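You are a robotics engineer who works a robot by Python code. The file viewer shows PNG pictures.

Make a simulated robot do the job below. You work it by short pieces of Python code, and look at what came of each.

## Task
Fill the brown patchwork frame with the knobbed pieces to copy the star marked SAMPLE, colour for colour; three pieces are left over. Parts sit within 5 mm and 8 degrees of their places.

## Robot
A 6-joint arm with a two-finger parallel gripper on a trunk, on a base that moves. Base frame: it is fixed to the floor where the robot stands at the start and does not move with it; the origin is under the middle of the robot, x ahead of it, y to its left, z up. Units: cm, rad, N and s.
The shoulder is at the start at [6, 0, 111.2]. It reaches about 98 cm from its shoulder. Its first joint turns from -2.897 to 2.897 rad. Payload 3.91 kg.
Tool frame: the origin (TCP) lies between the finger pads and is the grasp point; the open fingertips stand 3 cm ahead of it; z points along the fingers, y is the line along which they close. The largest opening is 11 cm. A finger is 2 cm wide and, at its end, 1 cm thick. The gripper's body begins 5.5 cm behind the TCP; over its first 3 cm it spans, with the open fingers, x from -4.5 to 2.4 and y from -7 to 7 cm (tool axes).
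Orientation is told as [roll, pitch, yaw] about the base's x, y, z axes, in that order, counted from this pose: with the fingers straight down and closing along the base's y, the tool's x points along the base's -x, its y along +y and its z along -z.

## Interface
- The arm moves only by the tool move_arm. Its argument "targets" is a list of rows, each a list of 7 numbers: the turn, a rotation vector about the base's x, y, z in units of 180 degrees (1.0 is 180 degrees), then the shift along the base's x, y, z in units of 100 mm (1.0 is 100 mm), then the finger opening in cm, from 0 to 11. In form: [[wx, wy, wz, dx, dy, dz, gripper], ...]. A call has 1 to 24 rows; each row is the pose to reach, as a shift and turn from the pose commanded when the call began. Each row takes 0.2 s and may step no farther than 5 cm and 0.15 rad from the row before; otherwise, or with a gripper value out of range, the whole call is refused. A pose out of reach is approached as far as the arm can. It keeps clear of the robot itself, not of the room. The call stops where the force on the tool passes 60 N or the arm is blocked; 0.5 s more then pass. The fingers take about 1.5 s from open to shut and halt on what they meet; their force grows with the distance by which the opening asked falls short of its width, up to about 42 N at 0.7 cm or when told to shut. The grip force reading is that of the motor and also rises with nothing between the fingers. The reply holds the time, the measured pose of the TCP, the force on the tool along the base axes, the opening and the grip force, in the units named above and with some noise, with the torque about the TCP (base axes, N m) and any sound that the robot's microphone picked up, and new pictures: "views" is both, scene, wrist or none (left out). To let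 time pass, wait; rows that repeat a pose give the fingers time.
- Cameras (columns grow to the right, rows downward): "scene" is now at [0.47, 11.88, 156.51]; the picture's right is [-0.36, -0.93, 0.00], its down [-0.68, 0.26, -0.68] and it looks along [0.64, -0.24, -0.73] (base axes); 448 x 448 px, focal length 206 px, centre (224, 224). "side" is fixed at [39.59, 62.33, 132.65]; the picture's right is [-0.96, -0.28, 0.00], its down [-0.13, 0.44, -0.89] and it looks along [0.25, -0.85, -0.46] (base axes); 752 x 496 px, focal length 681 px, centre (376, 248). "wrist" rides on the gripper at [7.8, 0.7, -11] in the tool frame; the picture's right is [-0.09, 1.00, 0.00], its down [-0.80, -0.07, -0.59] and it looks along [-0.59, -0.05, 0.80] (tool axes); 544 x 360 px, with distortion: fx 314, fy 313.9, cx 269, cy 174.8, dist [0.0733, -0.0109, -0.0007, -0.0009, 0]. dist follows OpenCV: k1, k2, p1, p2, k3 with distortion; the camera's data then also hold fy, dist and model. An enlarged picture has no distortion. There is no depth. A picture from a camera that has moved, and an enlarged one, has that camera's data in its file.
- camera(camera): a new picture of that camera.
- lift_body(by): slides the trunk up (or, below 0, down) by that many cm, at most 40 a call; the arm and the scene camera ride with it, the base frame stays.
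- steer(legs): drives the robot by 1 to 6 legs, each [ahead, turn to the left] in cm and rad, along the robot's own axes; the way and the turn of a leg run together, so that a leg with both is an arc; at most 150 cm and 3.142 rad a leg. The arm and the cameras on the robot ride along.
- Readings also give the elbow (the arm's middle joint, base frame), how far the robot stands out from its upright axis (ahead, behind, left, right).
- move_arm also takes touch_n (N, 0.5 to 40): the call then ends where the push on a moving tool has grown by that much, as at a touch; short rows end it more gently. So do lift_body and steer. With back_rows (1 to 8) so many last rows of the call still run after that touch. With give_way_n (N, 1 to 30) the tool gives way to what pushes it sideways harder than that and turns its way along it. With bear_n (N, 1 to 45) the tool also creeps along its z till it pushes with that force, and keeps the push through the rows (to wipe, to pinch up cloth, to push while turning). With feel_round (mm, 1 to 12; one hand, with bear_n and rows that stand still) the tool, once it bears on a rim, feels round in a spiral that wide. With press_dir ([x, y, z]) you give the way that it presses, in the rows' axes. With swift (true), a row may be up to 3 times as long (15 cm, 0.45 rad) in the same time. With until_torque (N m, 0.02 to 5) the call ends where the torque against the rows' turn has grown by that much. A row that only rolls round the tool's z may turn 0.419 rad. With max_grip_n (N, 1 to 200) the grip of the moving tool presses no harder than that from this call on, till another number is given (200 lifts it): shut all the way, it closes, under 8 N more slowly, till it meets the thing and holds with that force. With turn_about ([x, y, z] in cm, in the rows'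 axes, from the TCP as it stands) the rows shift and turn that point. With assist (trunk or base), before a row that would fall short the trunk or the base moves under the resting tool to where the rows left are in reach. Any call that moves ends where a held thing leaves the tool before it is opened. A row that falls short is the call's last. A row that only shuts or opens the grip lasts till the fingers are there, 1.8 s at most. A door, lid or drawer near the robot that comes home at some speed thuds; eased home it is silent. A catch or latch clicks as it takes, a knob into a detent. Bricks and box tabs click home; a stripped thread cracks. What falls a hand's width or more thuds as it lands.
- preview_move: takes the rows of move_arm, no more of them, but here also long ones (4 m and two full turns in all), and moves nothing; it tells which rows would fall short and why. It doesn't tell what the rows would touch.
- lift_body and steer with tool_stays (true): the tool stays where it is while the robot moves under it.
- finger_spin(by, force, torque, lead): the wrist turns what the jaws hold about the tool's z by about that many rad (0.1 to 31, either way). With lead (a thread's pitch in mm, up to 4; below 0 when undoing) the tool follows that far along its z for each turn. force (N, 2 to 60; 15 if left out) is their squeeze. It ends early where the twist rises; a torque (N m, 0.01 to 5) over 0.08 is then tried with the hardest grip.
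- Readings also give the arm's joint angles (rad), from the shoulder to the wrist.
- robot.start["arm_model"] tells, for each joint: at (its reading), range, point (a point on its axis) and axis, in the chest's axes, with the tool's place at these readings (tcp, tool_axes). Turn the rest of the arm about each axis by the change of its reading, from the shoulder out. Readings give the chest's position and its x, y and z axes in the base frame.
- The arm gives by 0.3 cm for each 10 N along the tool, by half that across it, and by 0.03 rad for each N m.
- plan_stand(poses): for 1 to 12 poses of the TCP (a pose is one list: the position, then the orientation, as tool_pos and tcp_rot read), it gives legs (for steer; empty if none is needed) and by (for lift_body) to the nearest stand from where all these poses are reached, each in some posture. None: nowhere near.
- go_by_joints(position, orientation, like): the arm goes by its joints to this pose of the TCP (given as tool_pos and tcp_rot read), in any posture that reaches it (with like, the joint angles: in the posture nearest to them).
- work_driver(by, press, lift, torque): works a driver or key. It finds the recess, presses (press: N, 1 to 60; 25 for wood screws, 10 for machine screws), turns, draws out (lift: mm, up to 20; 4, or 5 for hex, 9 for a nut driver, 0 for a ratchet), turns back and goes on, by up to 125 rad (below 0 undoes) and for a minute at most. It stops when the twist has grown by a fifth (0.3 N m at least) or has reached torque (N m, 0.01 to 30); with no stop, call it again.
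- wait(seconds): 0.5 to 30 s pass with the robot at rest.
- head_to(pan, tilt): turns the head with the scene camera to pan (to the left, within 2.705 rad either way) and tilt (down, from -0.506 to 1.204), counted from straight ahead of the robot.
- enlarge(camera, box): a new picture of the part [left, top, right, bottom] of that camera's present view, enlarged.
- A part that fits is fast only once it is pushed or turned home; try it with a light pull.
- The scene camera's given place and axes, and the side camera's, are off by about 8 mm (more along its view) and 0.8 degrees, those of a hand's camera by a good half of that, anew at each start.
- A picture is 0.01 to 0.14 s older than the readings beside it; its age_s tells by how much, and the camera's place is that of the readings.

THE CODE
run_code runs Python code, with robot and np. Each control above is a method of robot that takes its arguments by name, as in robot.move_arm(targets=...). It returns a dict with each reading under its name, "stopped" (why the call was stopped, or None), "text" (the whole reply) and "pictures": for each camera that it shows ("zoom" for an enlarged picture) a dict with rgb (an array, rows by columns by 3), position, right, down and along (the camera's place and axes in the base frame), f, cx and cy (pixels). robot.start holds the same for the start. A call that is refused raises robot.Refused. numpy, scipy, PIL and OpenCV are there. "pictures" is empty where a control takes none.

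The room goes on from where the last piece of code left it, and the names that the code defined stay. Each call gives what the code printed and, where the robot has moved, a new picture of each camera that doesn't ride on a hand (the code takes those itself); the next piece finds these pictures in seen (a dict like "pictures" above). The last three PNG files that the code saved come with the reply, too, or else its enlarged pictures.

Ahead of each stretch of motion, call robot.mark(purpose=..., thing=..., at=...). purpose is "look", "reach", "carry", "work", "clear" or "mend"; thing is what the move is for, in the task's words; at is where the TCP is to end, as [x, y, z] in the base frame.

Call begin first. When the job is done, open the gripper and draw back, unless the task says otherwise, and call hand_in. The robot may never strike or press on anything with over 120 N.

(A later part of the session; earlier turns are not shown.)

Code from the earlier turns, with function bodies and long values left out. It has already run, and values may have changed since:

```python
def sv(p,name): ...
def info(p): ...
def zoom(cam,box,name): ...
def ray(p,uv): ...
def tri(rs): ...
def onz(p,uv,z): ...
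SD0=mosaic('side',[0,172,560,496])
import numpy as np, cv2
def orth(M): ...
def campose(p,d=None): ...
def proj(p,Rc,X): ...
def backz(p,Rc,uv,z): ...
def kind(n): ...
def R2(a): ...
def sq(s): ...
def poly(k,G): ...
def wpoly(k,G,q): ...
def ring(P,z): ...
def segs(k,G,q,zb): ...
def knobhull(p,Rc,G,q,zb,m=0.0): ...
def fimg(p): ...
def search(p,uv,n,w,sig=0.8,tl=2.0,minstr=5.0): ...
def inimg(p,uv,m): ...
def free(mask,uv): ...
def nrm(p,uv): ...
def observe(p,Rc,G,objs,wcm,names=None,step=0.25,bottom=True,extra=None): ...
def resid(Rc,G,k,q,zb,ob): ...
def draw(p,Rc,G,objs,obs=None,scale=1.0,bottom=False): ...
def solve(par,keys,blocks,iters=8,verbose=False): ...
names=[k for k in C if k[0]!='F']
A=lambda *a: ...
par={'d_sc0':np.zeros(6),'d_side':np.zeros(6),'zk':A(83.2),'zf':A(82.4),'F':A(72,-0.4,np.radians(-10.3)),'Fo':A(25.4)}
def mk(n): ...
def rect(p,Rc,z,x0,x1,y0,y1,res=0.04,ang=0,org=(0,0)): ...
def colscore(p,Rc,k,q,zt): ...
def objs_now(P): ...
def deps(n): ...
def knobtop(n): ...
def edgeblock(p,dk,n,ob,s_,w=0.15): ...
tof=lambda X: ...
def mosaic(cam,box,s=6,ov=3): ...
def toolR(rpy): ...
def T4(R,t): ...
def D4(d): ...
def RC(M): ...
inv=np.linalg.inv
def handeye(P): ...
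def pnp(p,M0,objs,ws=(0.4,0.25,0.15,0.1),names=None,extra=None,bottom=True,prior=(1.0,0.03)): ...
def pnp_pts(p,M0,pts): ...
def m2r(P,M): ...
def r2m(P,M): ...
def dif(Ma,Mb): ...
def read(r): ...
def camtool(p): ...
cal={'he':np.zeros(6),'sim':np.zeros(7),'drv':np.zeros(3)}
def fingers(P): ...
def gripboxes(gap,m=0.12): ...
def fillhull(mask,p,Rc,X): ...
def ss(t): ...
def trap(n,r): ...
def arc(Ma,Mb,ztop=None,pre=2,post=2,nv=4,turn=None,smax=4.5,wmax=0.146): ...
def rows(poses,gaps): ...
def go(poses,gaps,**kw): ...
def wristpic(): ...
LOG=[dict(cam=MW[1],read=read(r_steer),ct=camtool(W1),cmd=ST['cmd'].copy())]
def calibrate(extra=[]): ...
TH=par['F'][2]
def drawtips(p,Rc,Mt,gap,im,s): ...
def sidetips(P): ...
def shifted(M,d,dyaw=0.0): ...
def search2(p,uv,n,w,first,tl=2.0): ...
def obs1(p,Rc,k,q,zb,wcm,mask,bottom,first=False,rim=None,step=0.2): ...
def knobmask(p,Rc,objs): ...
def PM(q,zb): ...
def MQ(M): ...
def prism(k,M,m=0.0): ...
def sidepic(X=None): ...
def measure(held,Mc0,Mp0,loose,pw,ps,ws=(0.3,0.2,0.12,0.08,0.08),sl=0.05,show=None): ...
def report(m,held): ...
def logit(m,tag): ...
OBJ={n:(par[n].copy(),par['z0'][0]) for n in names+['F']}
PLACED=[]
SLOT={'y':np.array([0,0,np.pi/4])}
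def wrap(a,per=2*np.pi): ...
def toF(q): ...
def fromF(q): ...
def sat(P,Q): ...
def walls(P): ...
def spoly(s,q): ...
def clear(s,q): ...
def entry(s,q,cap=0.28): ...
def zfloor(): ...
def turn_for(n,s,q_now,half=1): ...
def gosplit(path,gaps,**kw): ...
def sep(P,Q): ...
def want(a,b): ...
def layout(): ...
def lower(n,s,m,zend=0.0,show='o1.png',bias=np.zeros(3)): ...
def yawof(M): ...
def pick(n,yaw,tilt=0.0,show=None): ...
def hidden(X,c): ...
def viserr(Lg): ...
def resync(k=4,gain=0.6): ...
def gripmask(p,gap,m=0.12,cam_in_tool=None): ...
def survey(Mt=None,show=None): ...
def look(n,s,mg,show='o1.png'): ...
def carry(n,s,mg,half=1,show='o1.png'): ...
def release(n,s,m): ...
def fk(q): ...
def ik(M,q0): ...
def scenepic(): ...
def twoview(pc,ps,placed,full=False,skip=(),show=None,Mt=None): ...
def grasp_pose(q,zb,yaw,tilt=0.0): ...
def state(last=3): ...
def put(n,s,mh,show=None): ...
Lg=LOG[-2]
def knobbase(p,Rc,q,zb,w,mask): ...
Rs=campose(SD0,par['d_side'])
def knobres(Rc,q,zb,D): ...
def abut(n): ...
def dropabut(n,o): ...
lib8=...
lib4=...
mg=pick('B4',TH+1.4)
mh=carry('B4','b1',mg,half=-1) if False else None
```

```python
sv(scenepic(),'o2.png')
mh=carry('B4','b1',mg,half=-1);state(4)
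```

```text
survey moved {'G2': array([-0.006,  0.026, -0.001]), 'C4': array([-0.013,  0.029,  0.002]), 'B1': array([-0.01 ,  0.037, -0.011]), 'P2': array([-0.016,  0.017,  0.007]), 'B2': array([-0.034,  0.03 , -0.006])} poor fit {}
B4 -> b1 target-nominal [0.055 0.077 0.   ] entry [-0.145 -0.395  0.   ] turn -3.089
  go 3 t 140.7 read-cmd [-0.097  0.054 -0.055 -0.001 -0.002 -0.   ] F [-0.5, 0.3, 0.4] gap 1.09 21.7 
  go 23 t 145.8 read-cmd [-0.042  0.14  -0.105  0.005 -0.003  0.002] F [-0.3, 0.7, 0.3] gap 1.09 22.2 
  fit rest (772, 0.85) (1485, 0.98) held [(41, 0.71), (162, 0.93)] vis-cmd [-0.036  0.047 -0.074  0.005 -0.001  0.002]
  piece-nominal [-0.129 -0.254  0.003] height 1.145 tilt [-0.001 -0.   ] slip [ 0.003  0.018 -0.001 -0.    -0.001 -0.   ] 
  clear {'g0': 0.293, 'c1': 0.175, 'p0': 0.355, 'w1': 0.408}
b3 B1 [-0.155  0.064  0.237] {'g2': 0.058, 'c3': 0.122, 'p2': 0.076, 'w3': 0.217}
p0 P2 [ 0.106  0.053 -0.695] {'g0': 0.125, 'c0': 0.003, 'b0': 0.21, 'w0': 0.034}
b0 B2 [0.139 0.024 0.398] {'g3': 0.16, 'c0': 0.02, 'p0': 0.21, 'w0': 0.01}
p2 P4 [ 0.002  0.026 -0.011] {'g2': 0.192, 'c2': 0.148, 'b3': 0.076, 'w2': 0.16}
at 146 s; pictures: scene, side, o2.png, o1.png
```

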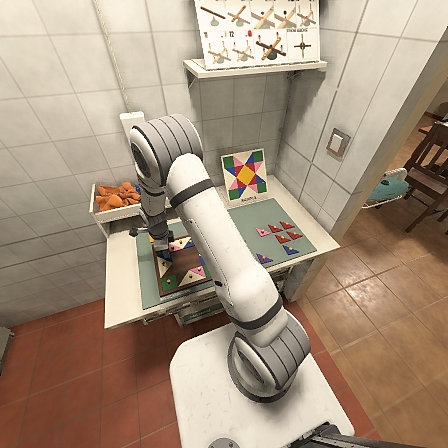

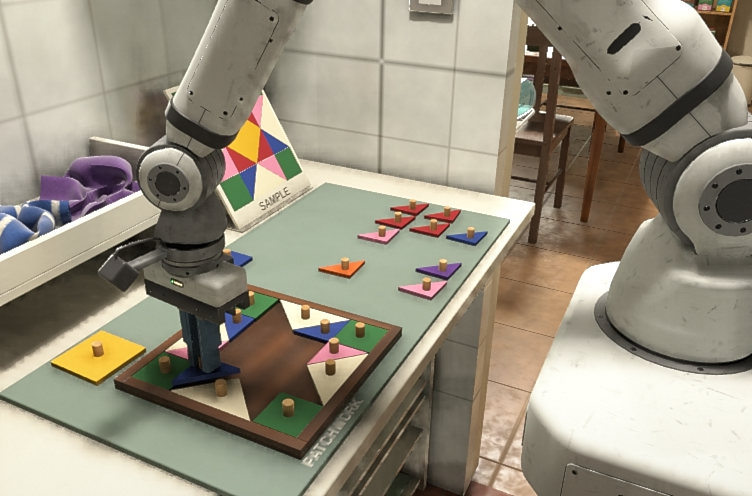

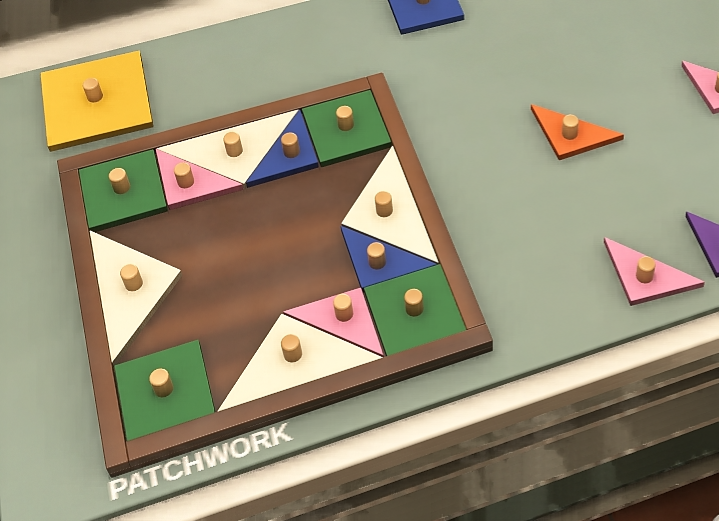

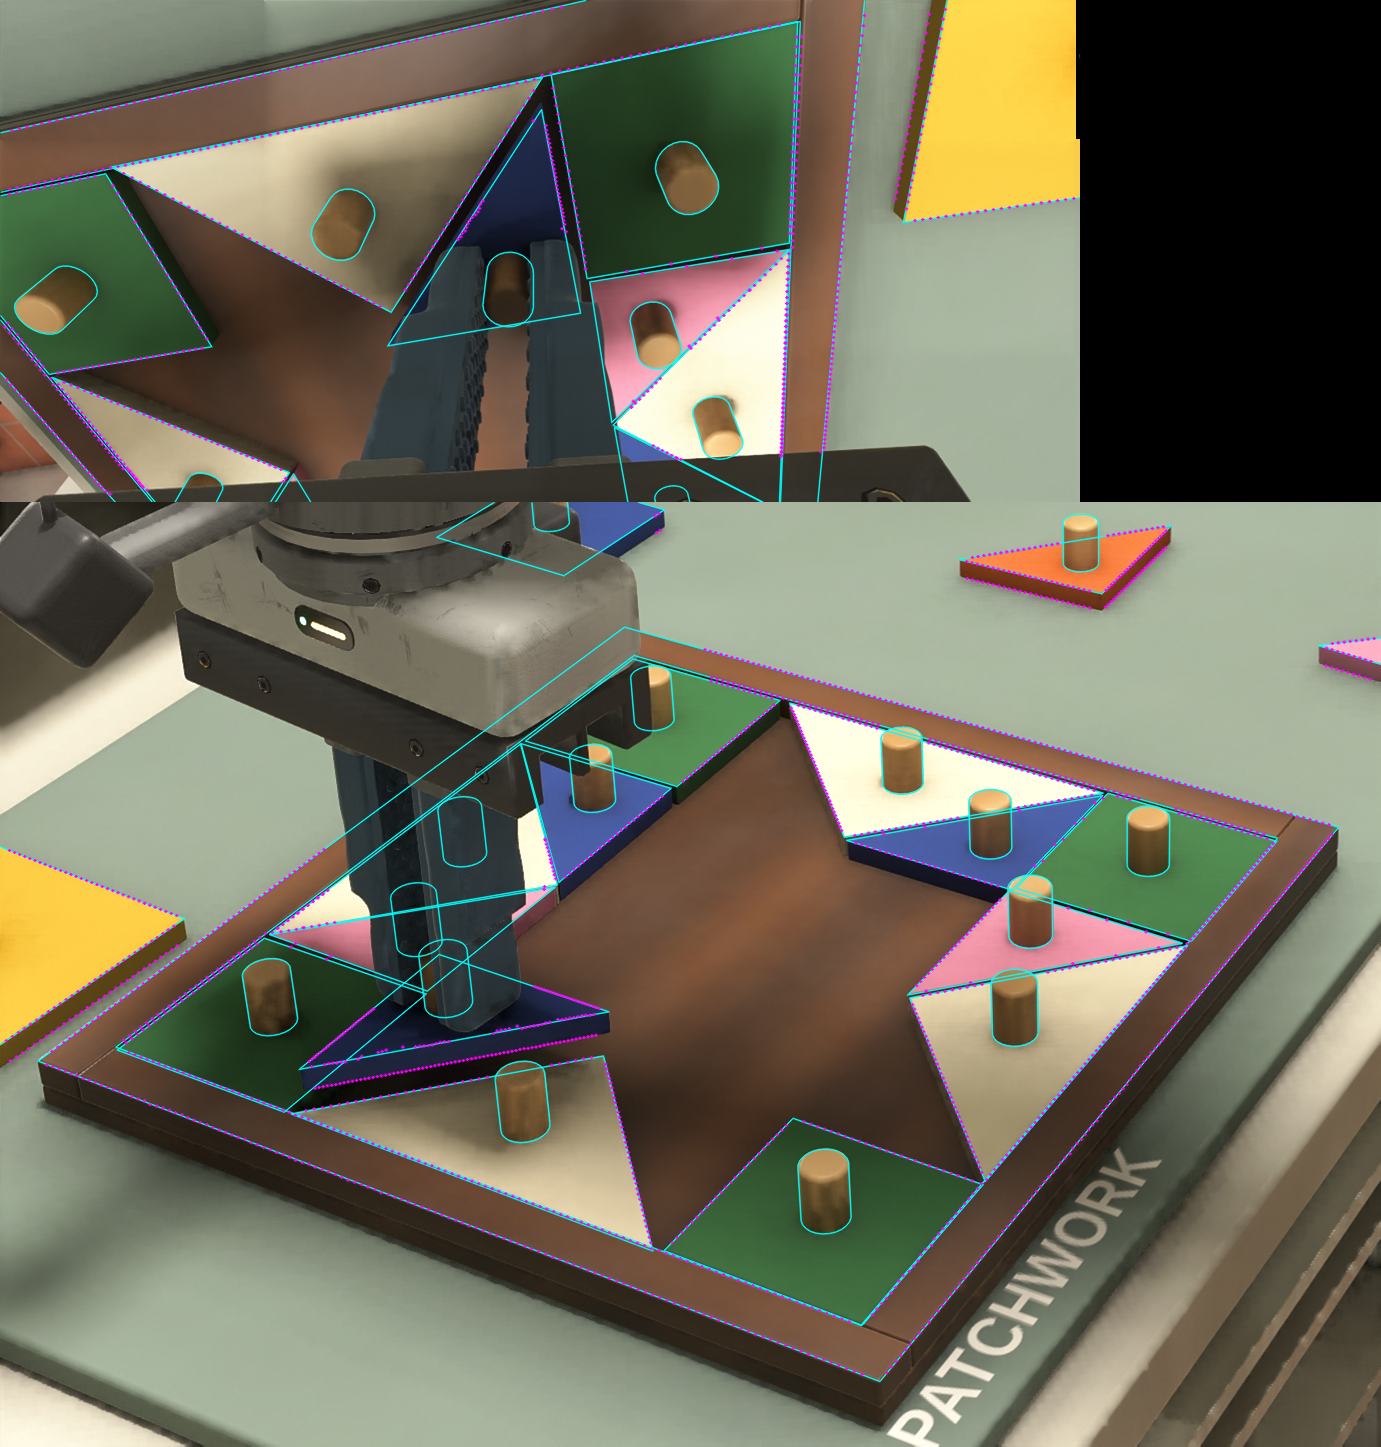

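```python
def knobres(Rc,q,zb,D):
    R,c=Rc;d=D@R.T;X=c+d*((zb+par['th'][0]-c[2])/d[:,2])[:,None];return (np.linalg.norm(X[:,:2]-q[:2],axis=1)-par['kr'][0])*0.65+0.022
def put(n,s,mh,show=None):
    e=viserr(LOG[-1]);ml=lower(n,s,mh,zend=-0.035+0.3*e[2],show=show,bias=np.r_[0.35*e[:2],0]);globals()['ml']=ml
    release(n,s,ml)
put('B4','b1',mh)
mg=pick('P1',TH-0.95)
mh=carry('P1','p1',mg);state()
```

```text
entry clear {'g0': 0.259, 'c1': 0.258, 'p0': 0.321, 'w1': 0.476} target clear {'g0': 0.113, 'c1': 0.08, 'p0': 0.18, 'w1': 0.082}
  go 6 t 147.4 read-cmd [ 0.022 -0.01   0.097  0.001 -0.     0.   ] F [-0.5, 0.1, 0.4] gap 1.09 21.7 
  fit rest (631, 0.86) (1413, 0.99) held [(61, 1.0), (89, 0.98)] vis-cmd [ 0.028  0.035  0.026  0.001 -0.     0.002]
  piece-nominal [0.1   0.074 0.   ] height 0.04 tilt [-0.     0.005] slip [-0.001  0.     0.     0.     0.     0.   ] 
  clear {'g0': 0.068, 'c1': 0.114, 'p0': 0.135, 'w1': 0.085}
  error to target [ 0.045 -0.003  0.   ]
  go 1 t 147.9 read-cmd [ 0.032 -0.02   0.087  0.001 -0.     0.   ] F [1.0, 0.2, -0.7] gap 2.27 0.2 
  go 20 t 153.2 read-cmd [ 0.074  0.061  0.087  0.002 -0.001  0.001] F [-0.1, -0.9, 0.2] gap 1.04 22.3 
  fit rest (220, 0.99) (740, 0.99) held [(111, 1.0), (197, 0.9)] vis-cmd [0.146 0.103 0.033 0.002 0.    0.   ]
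  shifted by grip [ 0.161  0.068 -0.004 -0.001  0.    -0.   ] in tool [-0.062 -0.006  4.063] q [0.529, 0.768, 0.0, 1.838, 0.003, 0.538, 0.429]
  survey moved {'B4': array([ 0.001, -0.03 ,  0.004])} poor fit {}
P1 -> p1 target-nominal [-0.031  0.072  0.   ] entry [ 0.1   -0.355  0.   ] turn 1.56
  go 18 t 157.1 read-cmd [-0.179 -0.003  0.043  0.003 -0.001 -0.002] F [0.2, 0.4, -0.3] gap 1.04 22.3 
  fit rest (405, 0.85) (1419, 0.96) held [(110, 0.83), (153, 0.76)] vis-cmd [-0.087 -0.062  0.063  0.001 -0.001 -0.003]
  piece-nominal [-0.022 -0.365 -0.003] height 1.282 tilt [-0.003  0.   ] slip [ 0.     0.001 -0.013 -0.    -0.001 -0.001] 
  clear {'g1': 0.182, 'c1': 0.392, 'b1': 0.514, 'w1': 0.52}
b0 B2 [0.144 0.013 0.557] {'g3': 0.149, 'c0': 0.013, 'p0': 0.216, 'w0': 0.0}
p2 P4 [ 0.     0.026 -0.229] {'g2': 0.192, 'c2': 0.13, 'b3': 0.078, 'w2': 0.153}
b1 B4 [0.106 0.044 0.222] {'g0': 0.062, 'c1': 0.12, 'p0': 0.134, 'w1': 0.109}
at 157 s; pictures: scene, side, o1.png
```

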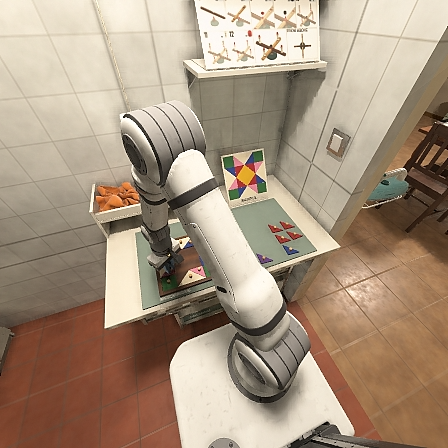

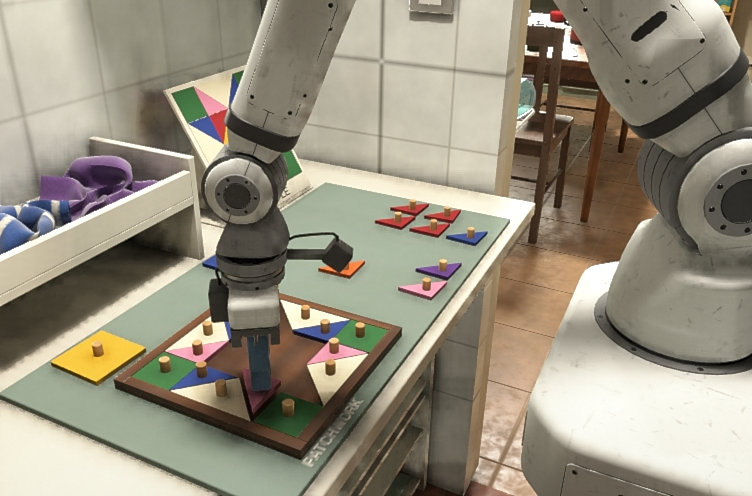

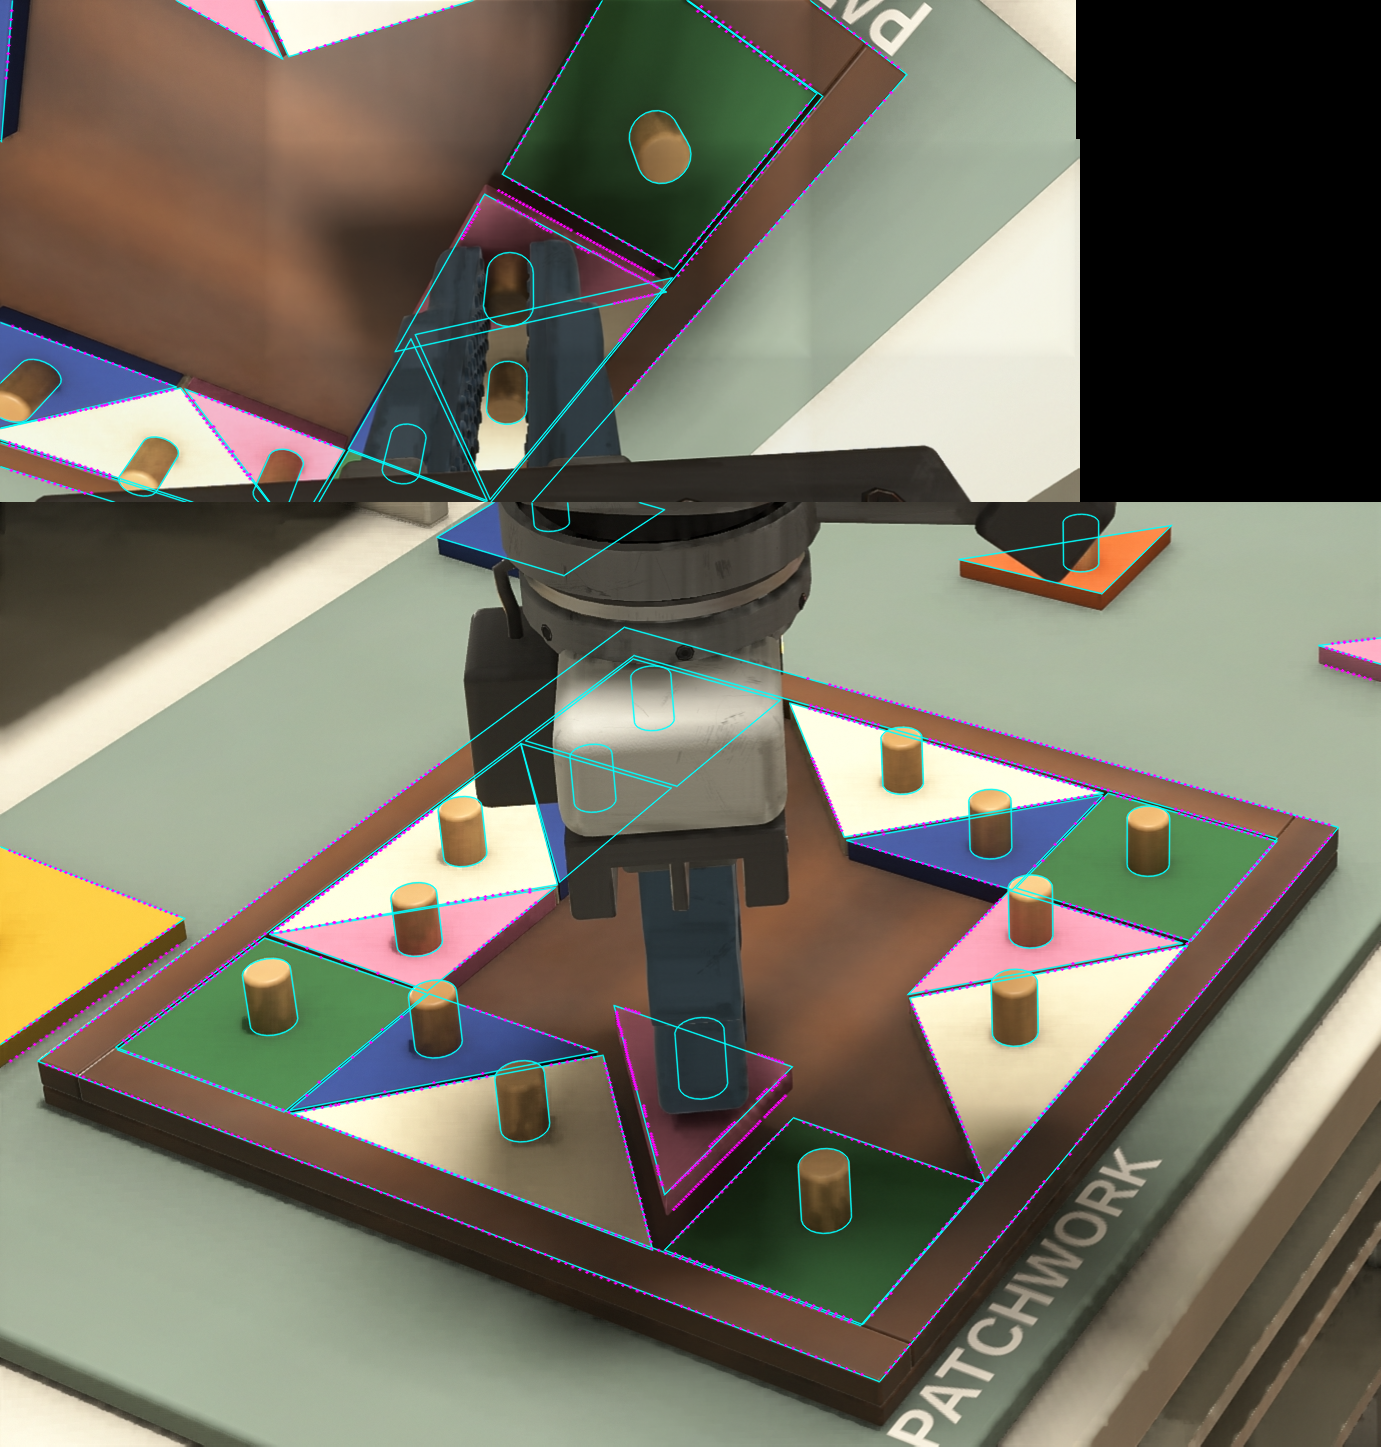

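```python
put('P1','p1',mh)
mg=pick('P3',TH+0.65)
mh=carry('P3','p3',mg);state()
```

```text
entry clear {'g1': 0.262, 'c1': 0.26, 'b1': 0.382, 'w1': 0.442} target clear {'g1': 0.161, 'c1': 0.08, 'b1': 0.262, 'w1': 0.087}
  go 6 t 158.7 read-cmd [-0.047  0.067  0.061  0.002  0.     0.003] F [0.0, 0.0, 0.6] gap 1.04 22.9 
  fit rest (331, 0.81) (1278, 0.95) held [(64, 0.95), (122, 0.96)] vis-cmd [-0.038 -0.003  0.067  0.001 -0.003  0.003]
  piece-nominal [-0.016  0.113  0.005] height -0.014 tilt [-0.005  0.   ] slip [ 0.001 -0.    -0.    -0.    -0.    -0.   ] 
  clear {'g1': 0.157, 'c1': 0.021, 'b1': 0.288, 'w1': 0.055}
  error to target [0.015 0.041 0.005]
  go 1 t 159.5 read-cmd [-0.027  0.077  0.041  0.002  0.     0.003] F [0.4, -0.3, 0.7] gap 2.25 0.1 
  go 17 t 164.3 read-cmd [ 0.003  0.122 -0.052 -0.006  0.001 -0.   ] F [1.1, 0.4, 0.6] gap 1.07 21.9 
  fit rest (100, 0.95) (309, 0.99) held [(126, 0.94), (196, 0.82)] vis-cmd [ 0.108  0.119 -0.065 -0.008 -0.001  0.   ]
  shifted by grip [ 0.005  0.045  0.01  -0.001 -0.001 -0.   ] in tool [0.097 0.008 3.951] q [0.394, 0.562, 0.0, 2.395, -0.016, 0.183, -1.019]
  survey moved {} poor fit {}
P3 -> p3 target-nominal [ 0.088 -0.071  0.   ] entry [-0.181  0.309  0.   ] turn -1.5
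  go 18 t 168.6 read-cmd [ 0.15  -0.05   0.086 -0.    -0.002  0.002] F [0.0, 0.3, 1.0] gap 1.07 22.0 
  fit rest (550, 0.95) (1751, 0.95) held [(126, 0.95), (113, 0.96)] vis-cmd [ 0.056 -0.062 -0.013 -0.001  0.    -0.   ]
  piece-nominal [-0.023  0.192 -0.   ] height 1.207 tilt [-0.008  0.002] slip [ 0.006  0.016 -0.004  0.001 -0.     0.   ] 
  clear {'g3': 0.191, 'c3': 0.281, 'b3': 0.307, 'b0': 0.289, 'w3': 0.351}
p2 P4 [ 0.002  0.018 -0.055] {'g2': 0.191, 'c2': 0.148, 'b3': 0.075, 'w2': 0.16}
b1 B4 [0.106 0.045 0.234] {'g0': 0.062, 'c1': 0.124, 'p0': 0.134, 'p1': 0.298, 'w1': 0.108}
p1 P1 [-0.025  0.122  0.173] {'g1': 0.163, 'c1': 0.036, 'b1': 0.298, 'w1': 0.042}
at 169 s; pictures: scene, side, o1.png
```

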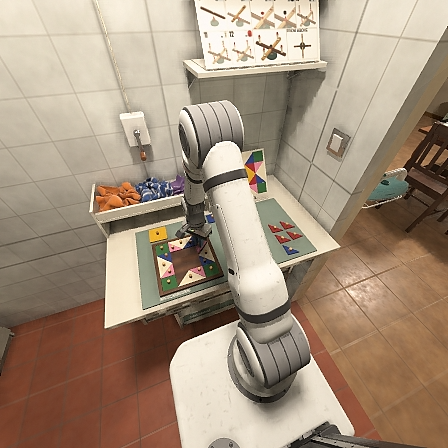

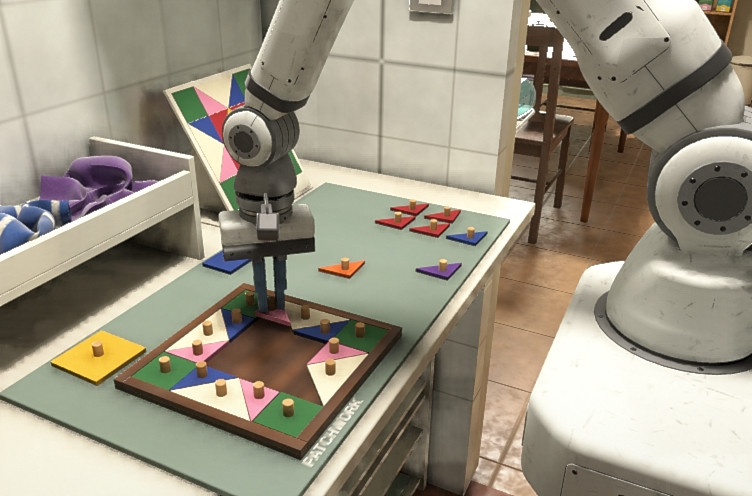

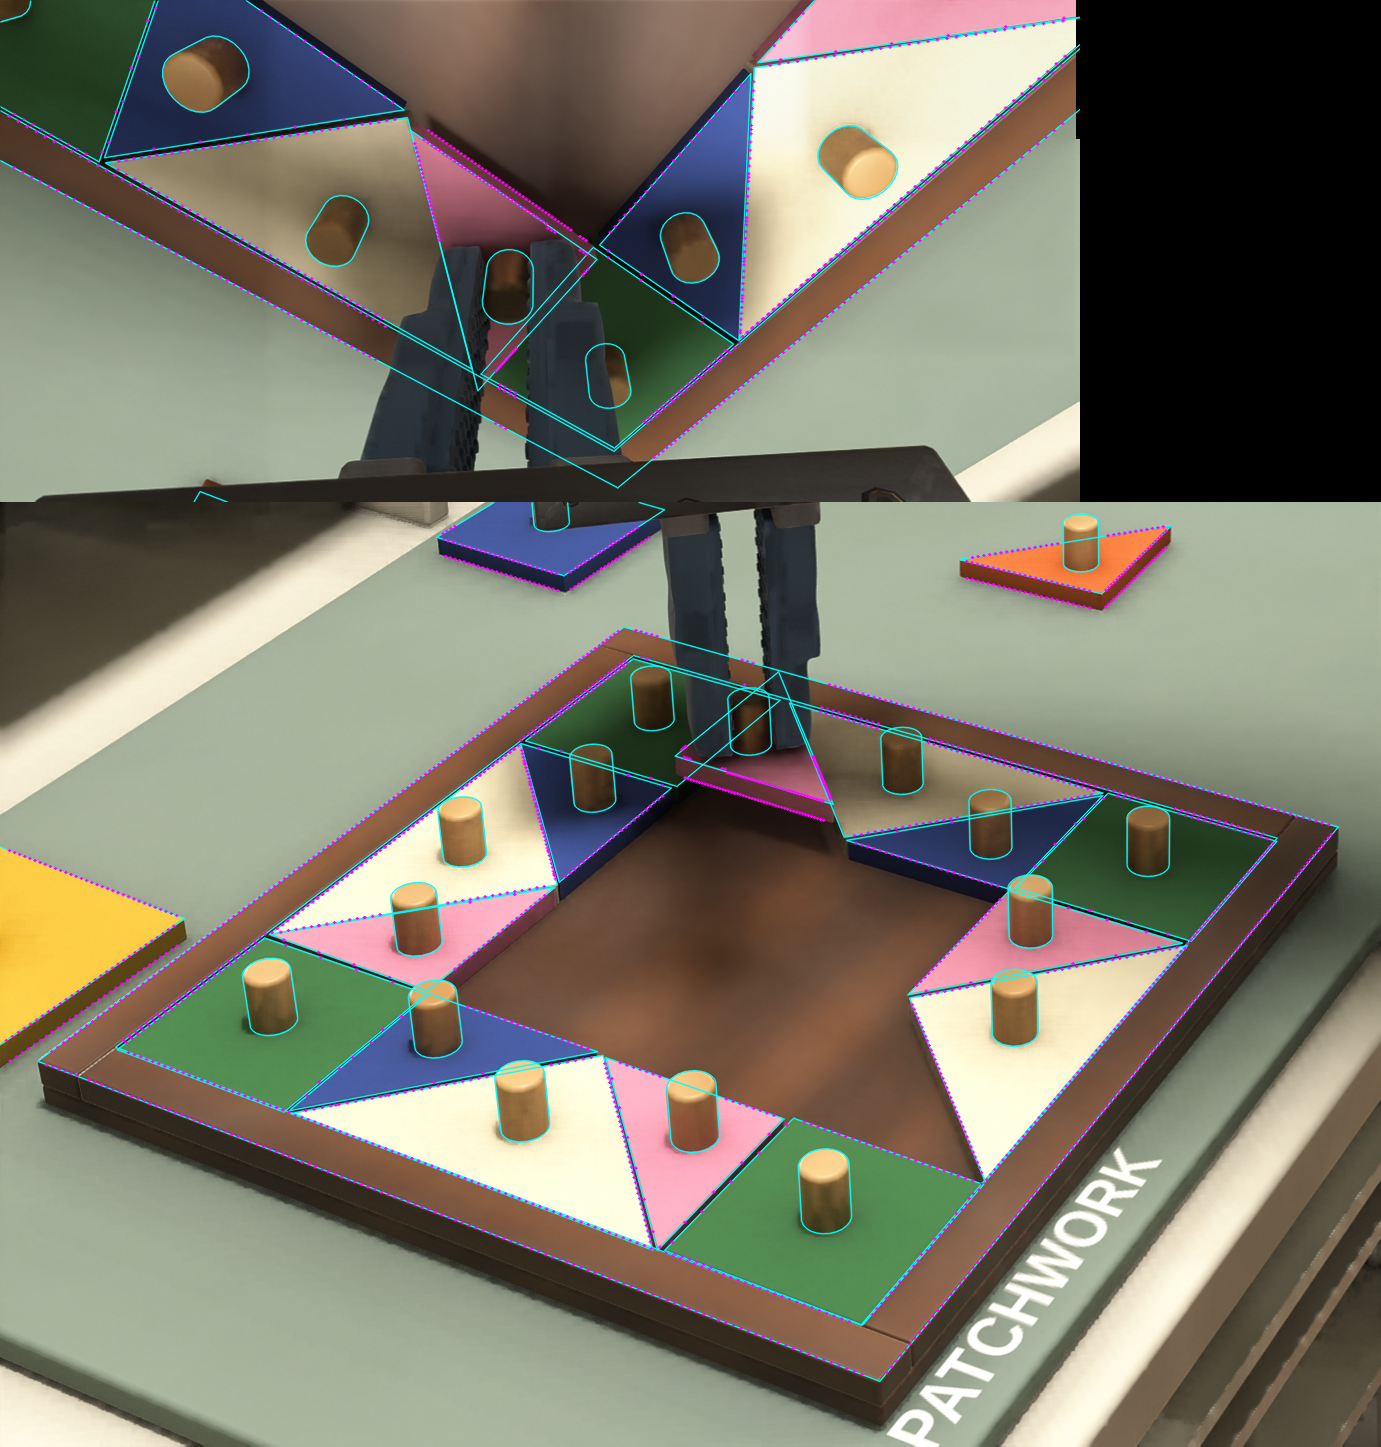

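```python
put('P3','p3',mh)
mg=pick('B3',TH+0.1)
mh=carry('B3','b2',mg);state()
```

```text
entry clear {'g3': 0.26, 'c3': 0.263, 'b3': 0.288, 'b0': 0.359, 'w3': 0.397} target clear {'g3': 0.08, 'c3': 0.173, 'b3': 0.41, 'b0': 0.181, 'w3': 0.089}
  go 6 t 170.3 read-cmd [ 0.047  0.021  0.042 -0.001 -0.001 -0.001] F [-0.5, 0.1, 2.0] gap 1.07 21.6 
  fit rest (515, 0.97) (1694, 0.95) held [(126, 0.98), (113, 0.82)] vis-cmd [ 0.024 -0.033  0.017 -0.001  0.003 -0.001]
  piece-nominal [ 0.063 -0.07  -0.001] height -0.011 tilt [-0.005  0.002] slip [-0.001  0.    -0.     0.     0.    -0.   ] 
  clear {'g3': 0.103, 'c3': 0.16, 'b3': 0.39, 'b0': 0.205, 'w3': 0.087}
  error to target [-0.025  0.001 -0.001]
  go 1 t 170.8 read-cmd [ 0.057  0.021  0.002 -0.002  0.001 -0.001] F [0.0, -0.4, 1.1] gap 2.29 0.0 
  go 19 t 176.1 read-cmd [-0.142  0.052  0.038 -0.    -0.001  0.002] F [-0.5, -0.5, 0.3] gap 1.12 22.0 
  fit rest (168, 1.0) (557, 0.99) held [(120, 0.83), (219, 0.83)] vis-cmd [ 0.006  0.032  0.123 -0.003 -0.002  0.   ]
  shifted by grip [ 0.028  0.028 -0.002  0.001  0.    -0.005] in tool [-0.028  0.008  4.152] q [0.798, 0.674, 0.0, 2.065, 0.002, 0.401, -0.89]
  survey moved {} poor fit {}
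B3 -> b2 target-nominal [-0.068  0.019  0.   ] entry [ 0.455 -0.182  0.   ] turn -1.492
  go 18 t 180.1 read-cmd [-0.15   0.052 -0.061  0.003  0.001  0.005] F [0.6, -0.8, -1.5] gap 1.12 22.5 
  fit rest (422, 0.85) (1200, 0.95) held [(120, 0.97), (121, 0.9)] vis-cmd [-0.102 -0.057  0.007  0.004  0.001  0.003]
  piece-nominal [ 0.29  -0.212  0.003] height 1.219 tilt [-0.003 -0.006] slip [ 0.002  0.009  0.001  0.     0.    -0.   ] 
  clear {'g1': 0.301, 'c2': 0.157, 'p2': 0.17, 'p1': 0.434, 'w2': 0.445}
b1 B4 [0.106 0.044 0.233] {'g0': 0.061, 'c1': 0.124, 'p0': 0.134, 'p1': 0.298, 'w1': 0.108}
p1 P1 [-0.025  0.122  0.16 ] {'g1': 0.163, 'c1': 0.037, 'b1': 0.298, 'w1': 0.041}
p3 P3 [ 0.056 -0.062 -0.096] {'g3': 0.116, 'c3': 0.163, 'b3': 0.379, 'b0': 0.21, 'w3': 0.094}
at 180 s; pictures: scene, side, o1.png
```

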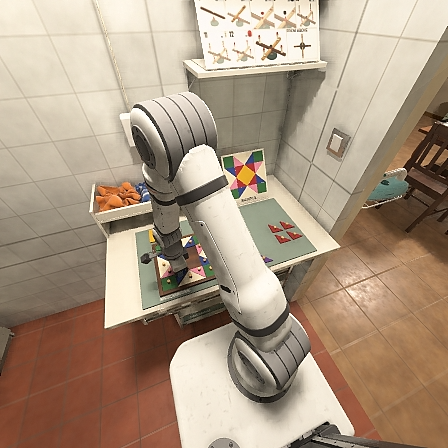

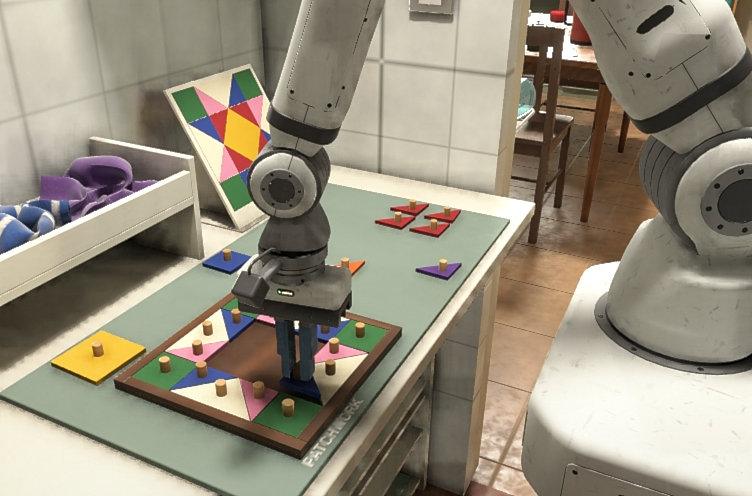

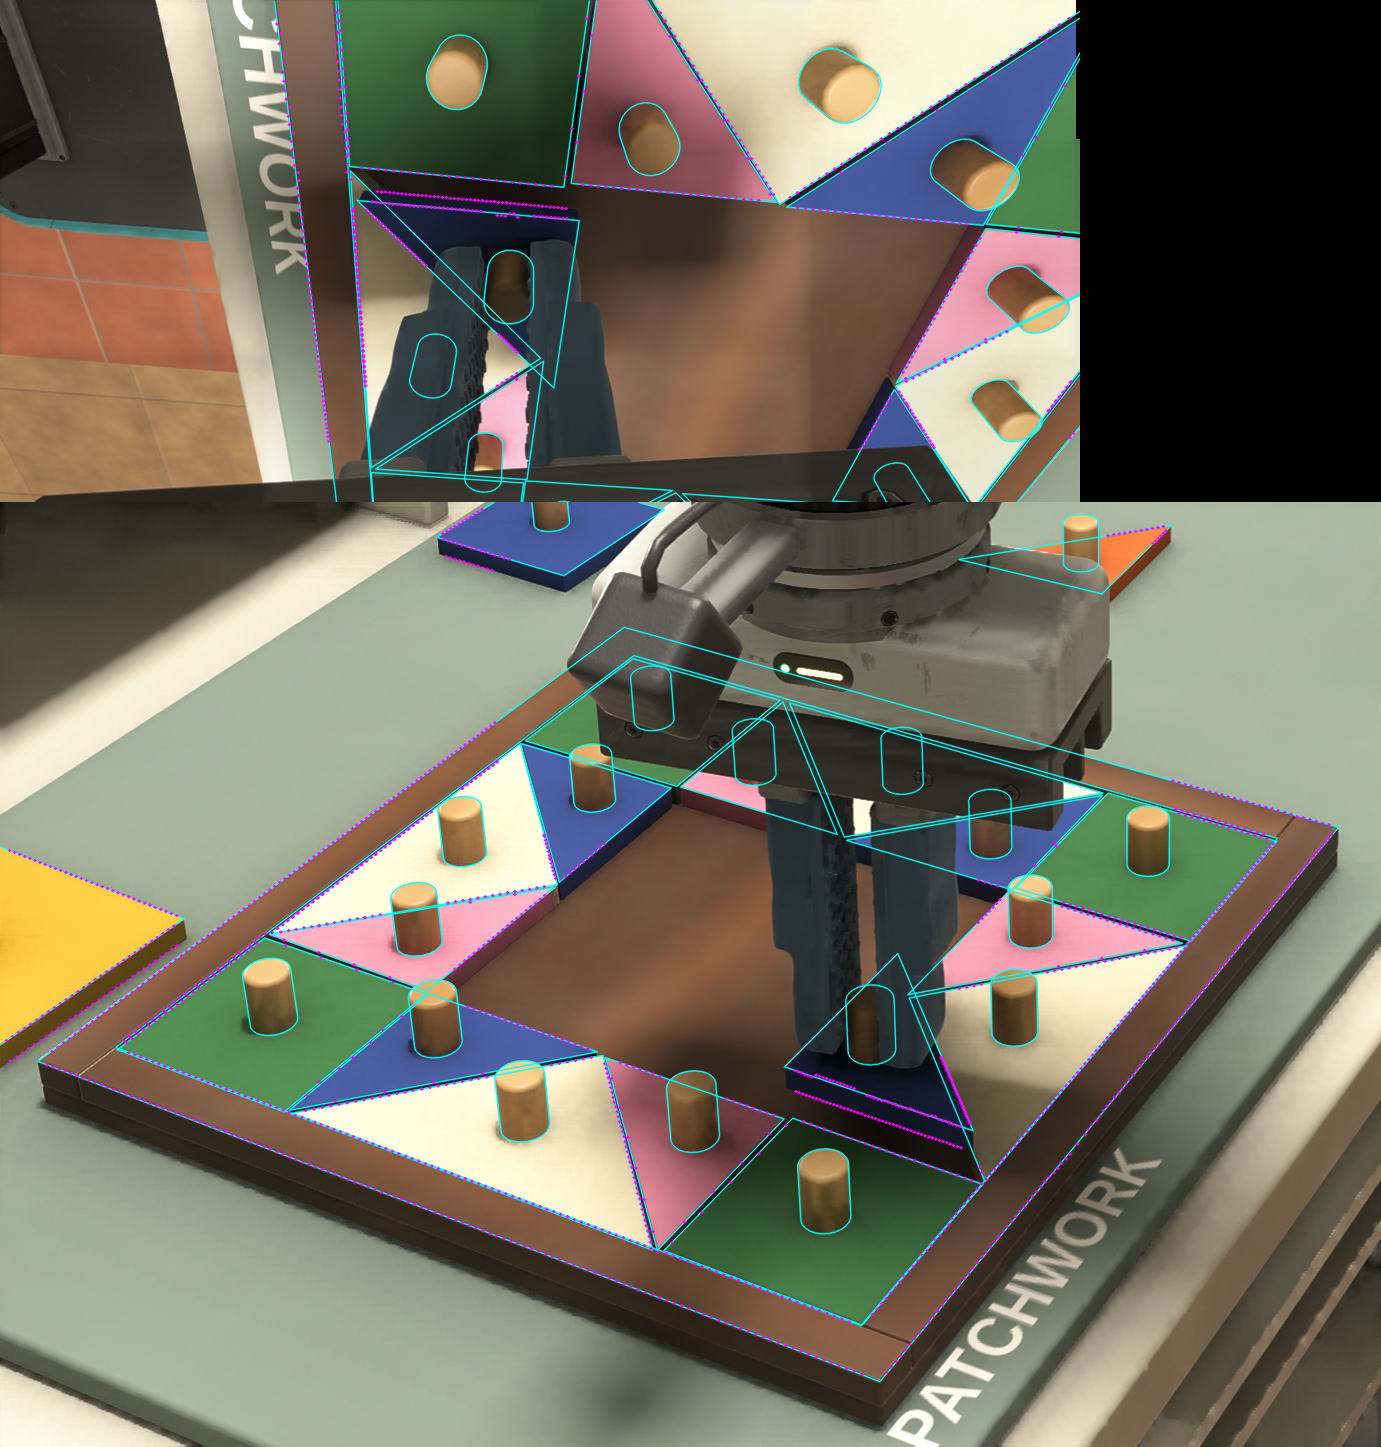

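```python
put('B3','b2',mh)
mg=pick('R4',TH-1.45)
sv(scenepic(),'o2.png')
mh=carry('R4','r3',mg,half=1);state()
L=layout()
for s in L:
    P=spoly(s,L[s]);print(s,L[s]-SLOT[s],{t:float(round(sat(P,spoly(t,L[t])),2)) for t in L if t!=s and sat(P,spoly(t,L[t]))<0.5},{k:v for k,v in clear(s,L[s]).items() if v<0.2})
```

```text
entry clear {'g1': 0.255, 'c2': 0.271, 'p2': 0.263, 'p1': 0.388, 'w2': 0.546} target clear {'g1': 0.073, 'c2': 0.077, 'p2': 0.189, 'p1': 0.207, 'w2': 0.091}
  go 6 t 182.3 read-cmd [-0.081 -0.128  0.02   0.     0.    -0.003] F [0.3, 0.4, 0.2] gap 1.12 22.4 
  fit rest (352, 0.88) (1193, 0.95) held [(69, 0.72), (71, 0.77)] vis-cmd [ 0.007 -0.154  0.055  0.003  0.002 -0.004]
  piece-nominal [ 0.019 -0.09  -0.007] height 0.012 tilt [-0.003 -0.005] slip [-0.001  0.     0.     0.     0.     0.   ] 
  clear {'g1': 0.172, 'c2': 0.043, 'p2': 0.061, 'p1': 0.327, 'w2': 0.189}
  error to target [ 0.087 -0.109 -0.007]
  go 1 t 183.2 read-cmd [-0.005 -0.111 -0.007 -0.002  0.    -0.003] F [0.1, 0.8, 1.0] gap 1.12 22.5 
  go 1 t 183.7 read-cmd [ 0.005 -0.101 -0.027 -0.002  0.002 -0.003] F [0.6, -0.4, -0.4] gap 2.27 0.0 
  go 22 t 189.4 read-cmd [-0.119 -0.011  0.042  0.002  0.     0.002] F [0.2, 0.0, 0.4] gap 1.08 22.4 
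  fit rest (219, 1.0) (387, 0.99) held [(129, 1.0), (164, 0.95)] vis-cmd [-0.04   0.055 -0.011  0.005  0.002  0.002]
  shifted by grip [-0.045  0.016  0.011  0.001 -0.001  0.   ] in tool [-0.075  0.005  4.004] q [0.796, 0.806, 0.0, 1.749, 0.0, 0.59, 0.661]
  survey moved {'B3': array([-0.045,  0.054,  0.006])} poor fit {}
R4 -> r3 target-nominal [ 0.126 -0.087  0.   ] entry [-0.185  0.137  0.   ] turn 3.066
  go 3 t 190.4 read-cmd [-0.129 -0.011  0.072 -0.001  0.     0.006] F [0.5, 0.3, -0.3] gap 1.08 22.1 
  go 23 t 195.5 read-cmd [ 0.118 -0.165  0.1    0.005  0.004 -0.003] F [0.1, -1.0, -1.0] gap 1.08 22.3 
  fit rest (653, 0.86) (1689, 0.95) held [(129, 1.0), (154, 0.86)] vis-cmd [ 0.058 -0.131  0.025  0.004  0.001 -0.003]
  piece-nominal [ 0.019 -0.097 -0.005] height 1.264 tilt [ 0.005 -0.007] slip [-0.005 -0.002 -0.04  -0.001 -0.    -0.   ] 
  clear {'g3': 0.162, 'c0': 0.277, 'c3': 0.19, 'b3': 0.286, 'p0': 0.167, 'b0': 0.179, 'p3': 0.068}
p1 P1 [-0.024  0.123  0.152] {'g1': 0.169, 'c1': 0.036, 'b1': 0.297, 'b2': 0.21, 'w1': 0.04}
p3 P3 [ 0.055 -0.062 -0.095] {'g3': 0.116, 'c3': 0.163, 'b3': 0.379, 'b0': 0.21, 'w3': 0.094}
b2 B3 [-0.122  0.064 -0.043] {'g1': 0.041, 'c2': 0.077, 'p2': 0.255, 'p1': 0.21, 'w2': 0.038}
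y [0.016 0.035 0.   ] {'r0': 0.14, 'r1': 0.2, 'r2': 0.09, 'r3': 0.23} {'c0': 0.127, 'c2': 0.168, 'c1': 0.129, 'p0': 0.194, 'p2': 0.16}
r0 [0.091 0.066 0.   ] {'y': 0.14, 'r1': 0.3, 'r3': 0.26} {'g0': 0.124, 'c0': 0.157, 'p0': 0.075, 'b0': 0.124, 'b1': 0.072, 'p1': 0.176}
r1 [-0.104  0.108  0.   ] {'y': 0.2, 'r0': 0.3, 'r2': 0.23} {'g1': 0.106, 'c1': 0.19, 'p2': 0.196, 'p1': 0.119, 'b2': 0.125}
r2 [-0.032  0.043  0.   ] {'y': 0.09, 'r1': 0.23, 'r3': 0.33} {'c2': 0.181, 'c3': 0.185, 'b3': 0.072, 'p2': 0.071}
r3 [ 0.126 -0.087  0.   ] {'y': 0.23, 'r0': 0.26, 'r2': 0.33} {'g3': 0.062, 'b0': 0.089, 'p3': 0.077}
at 195 s; pictures: scene, side, o2.png, o1.png
```

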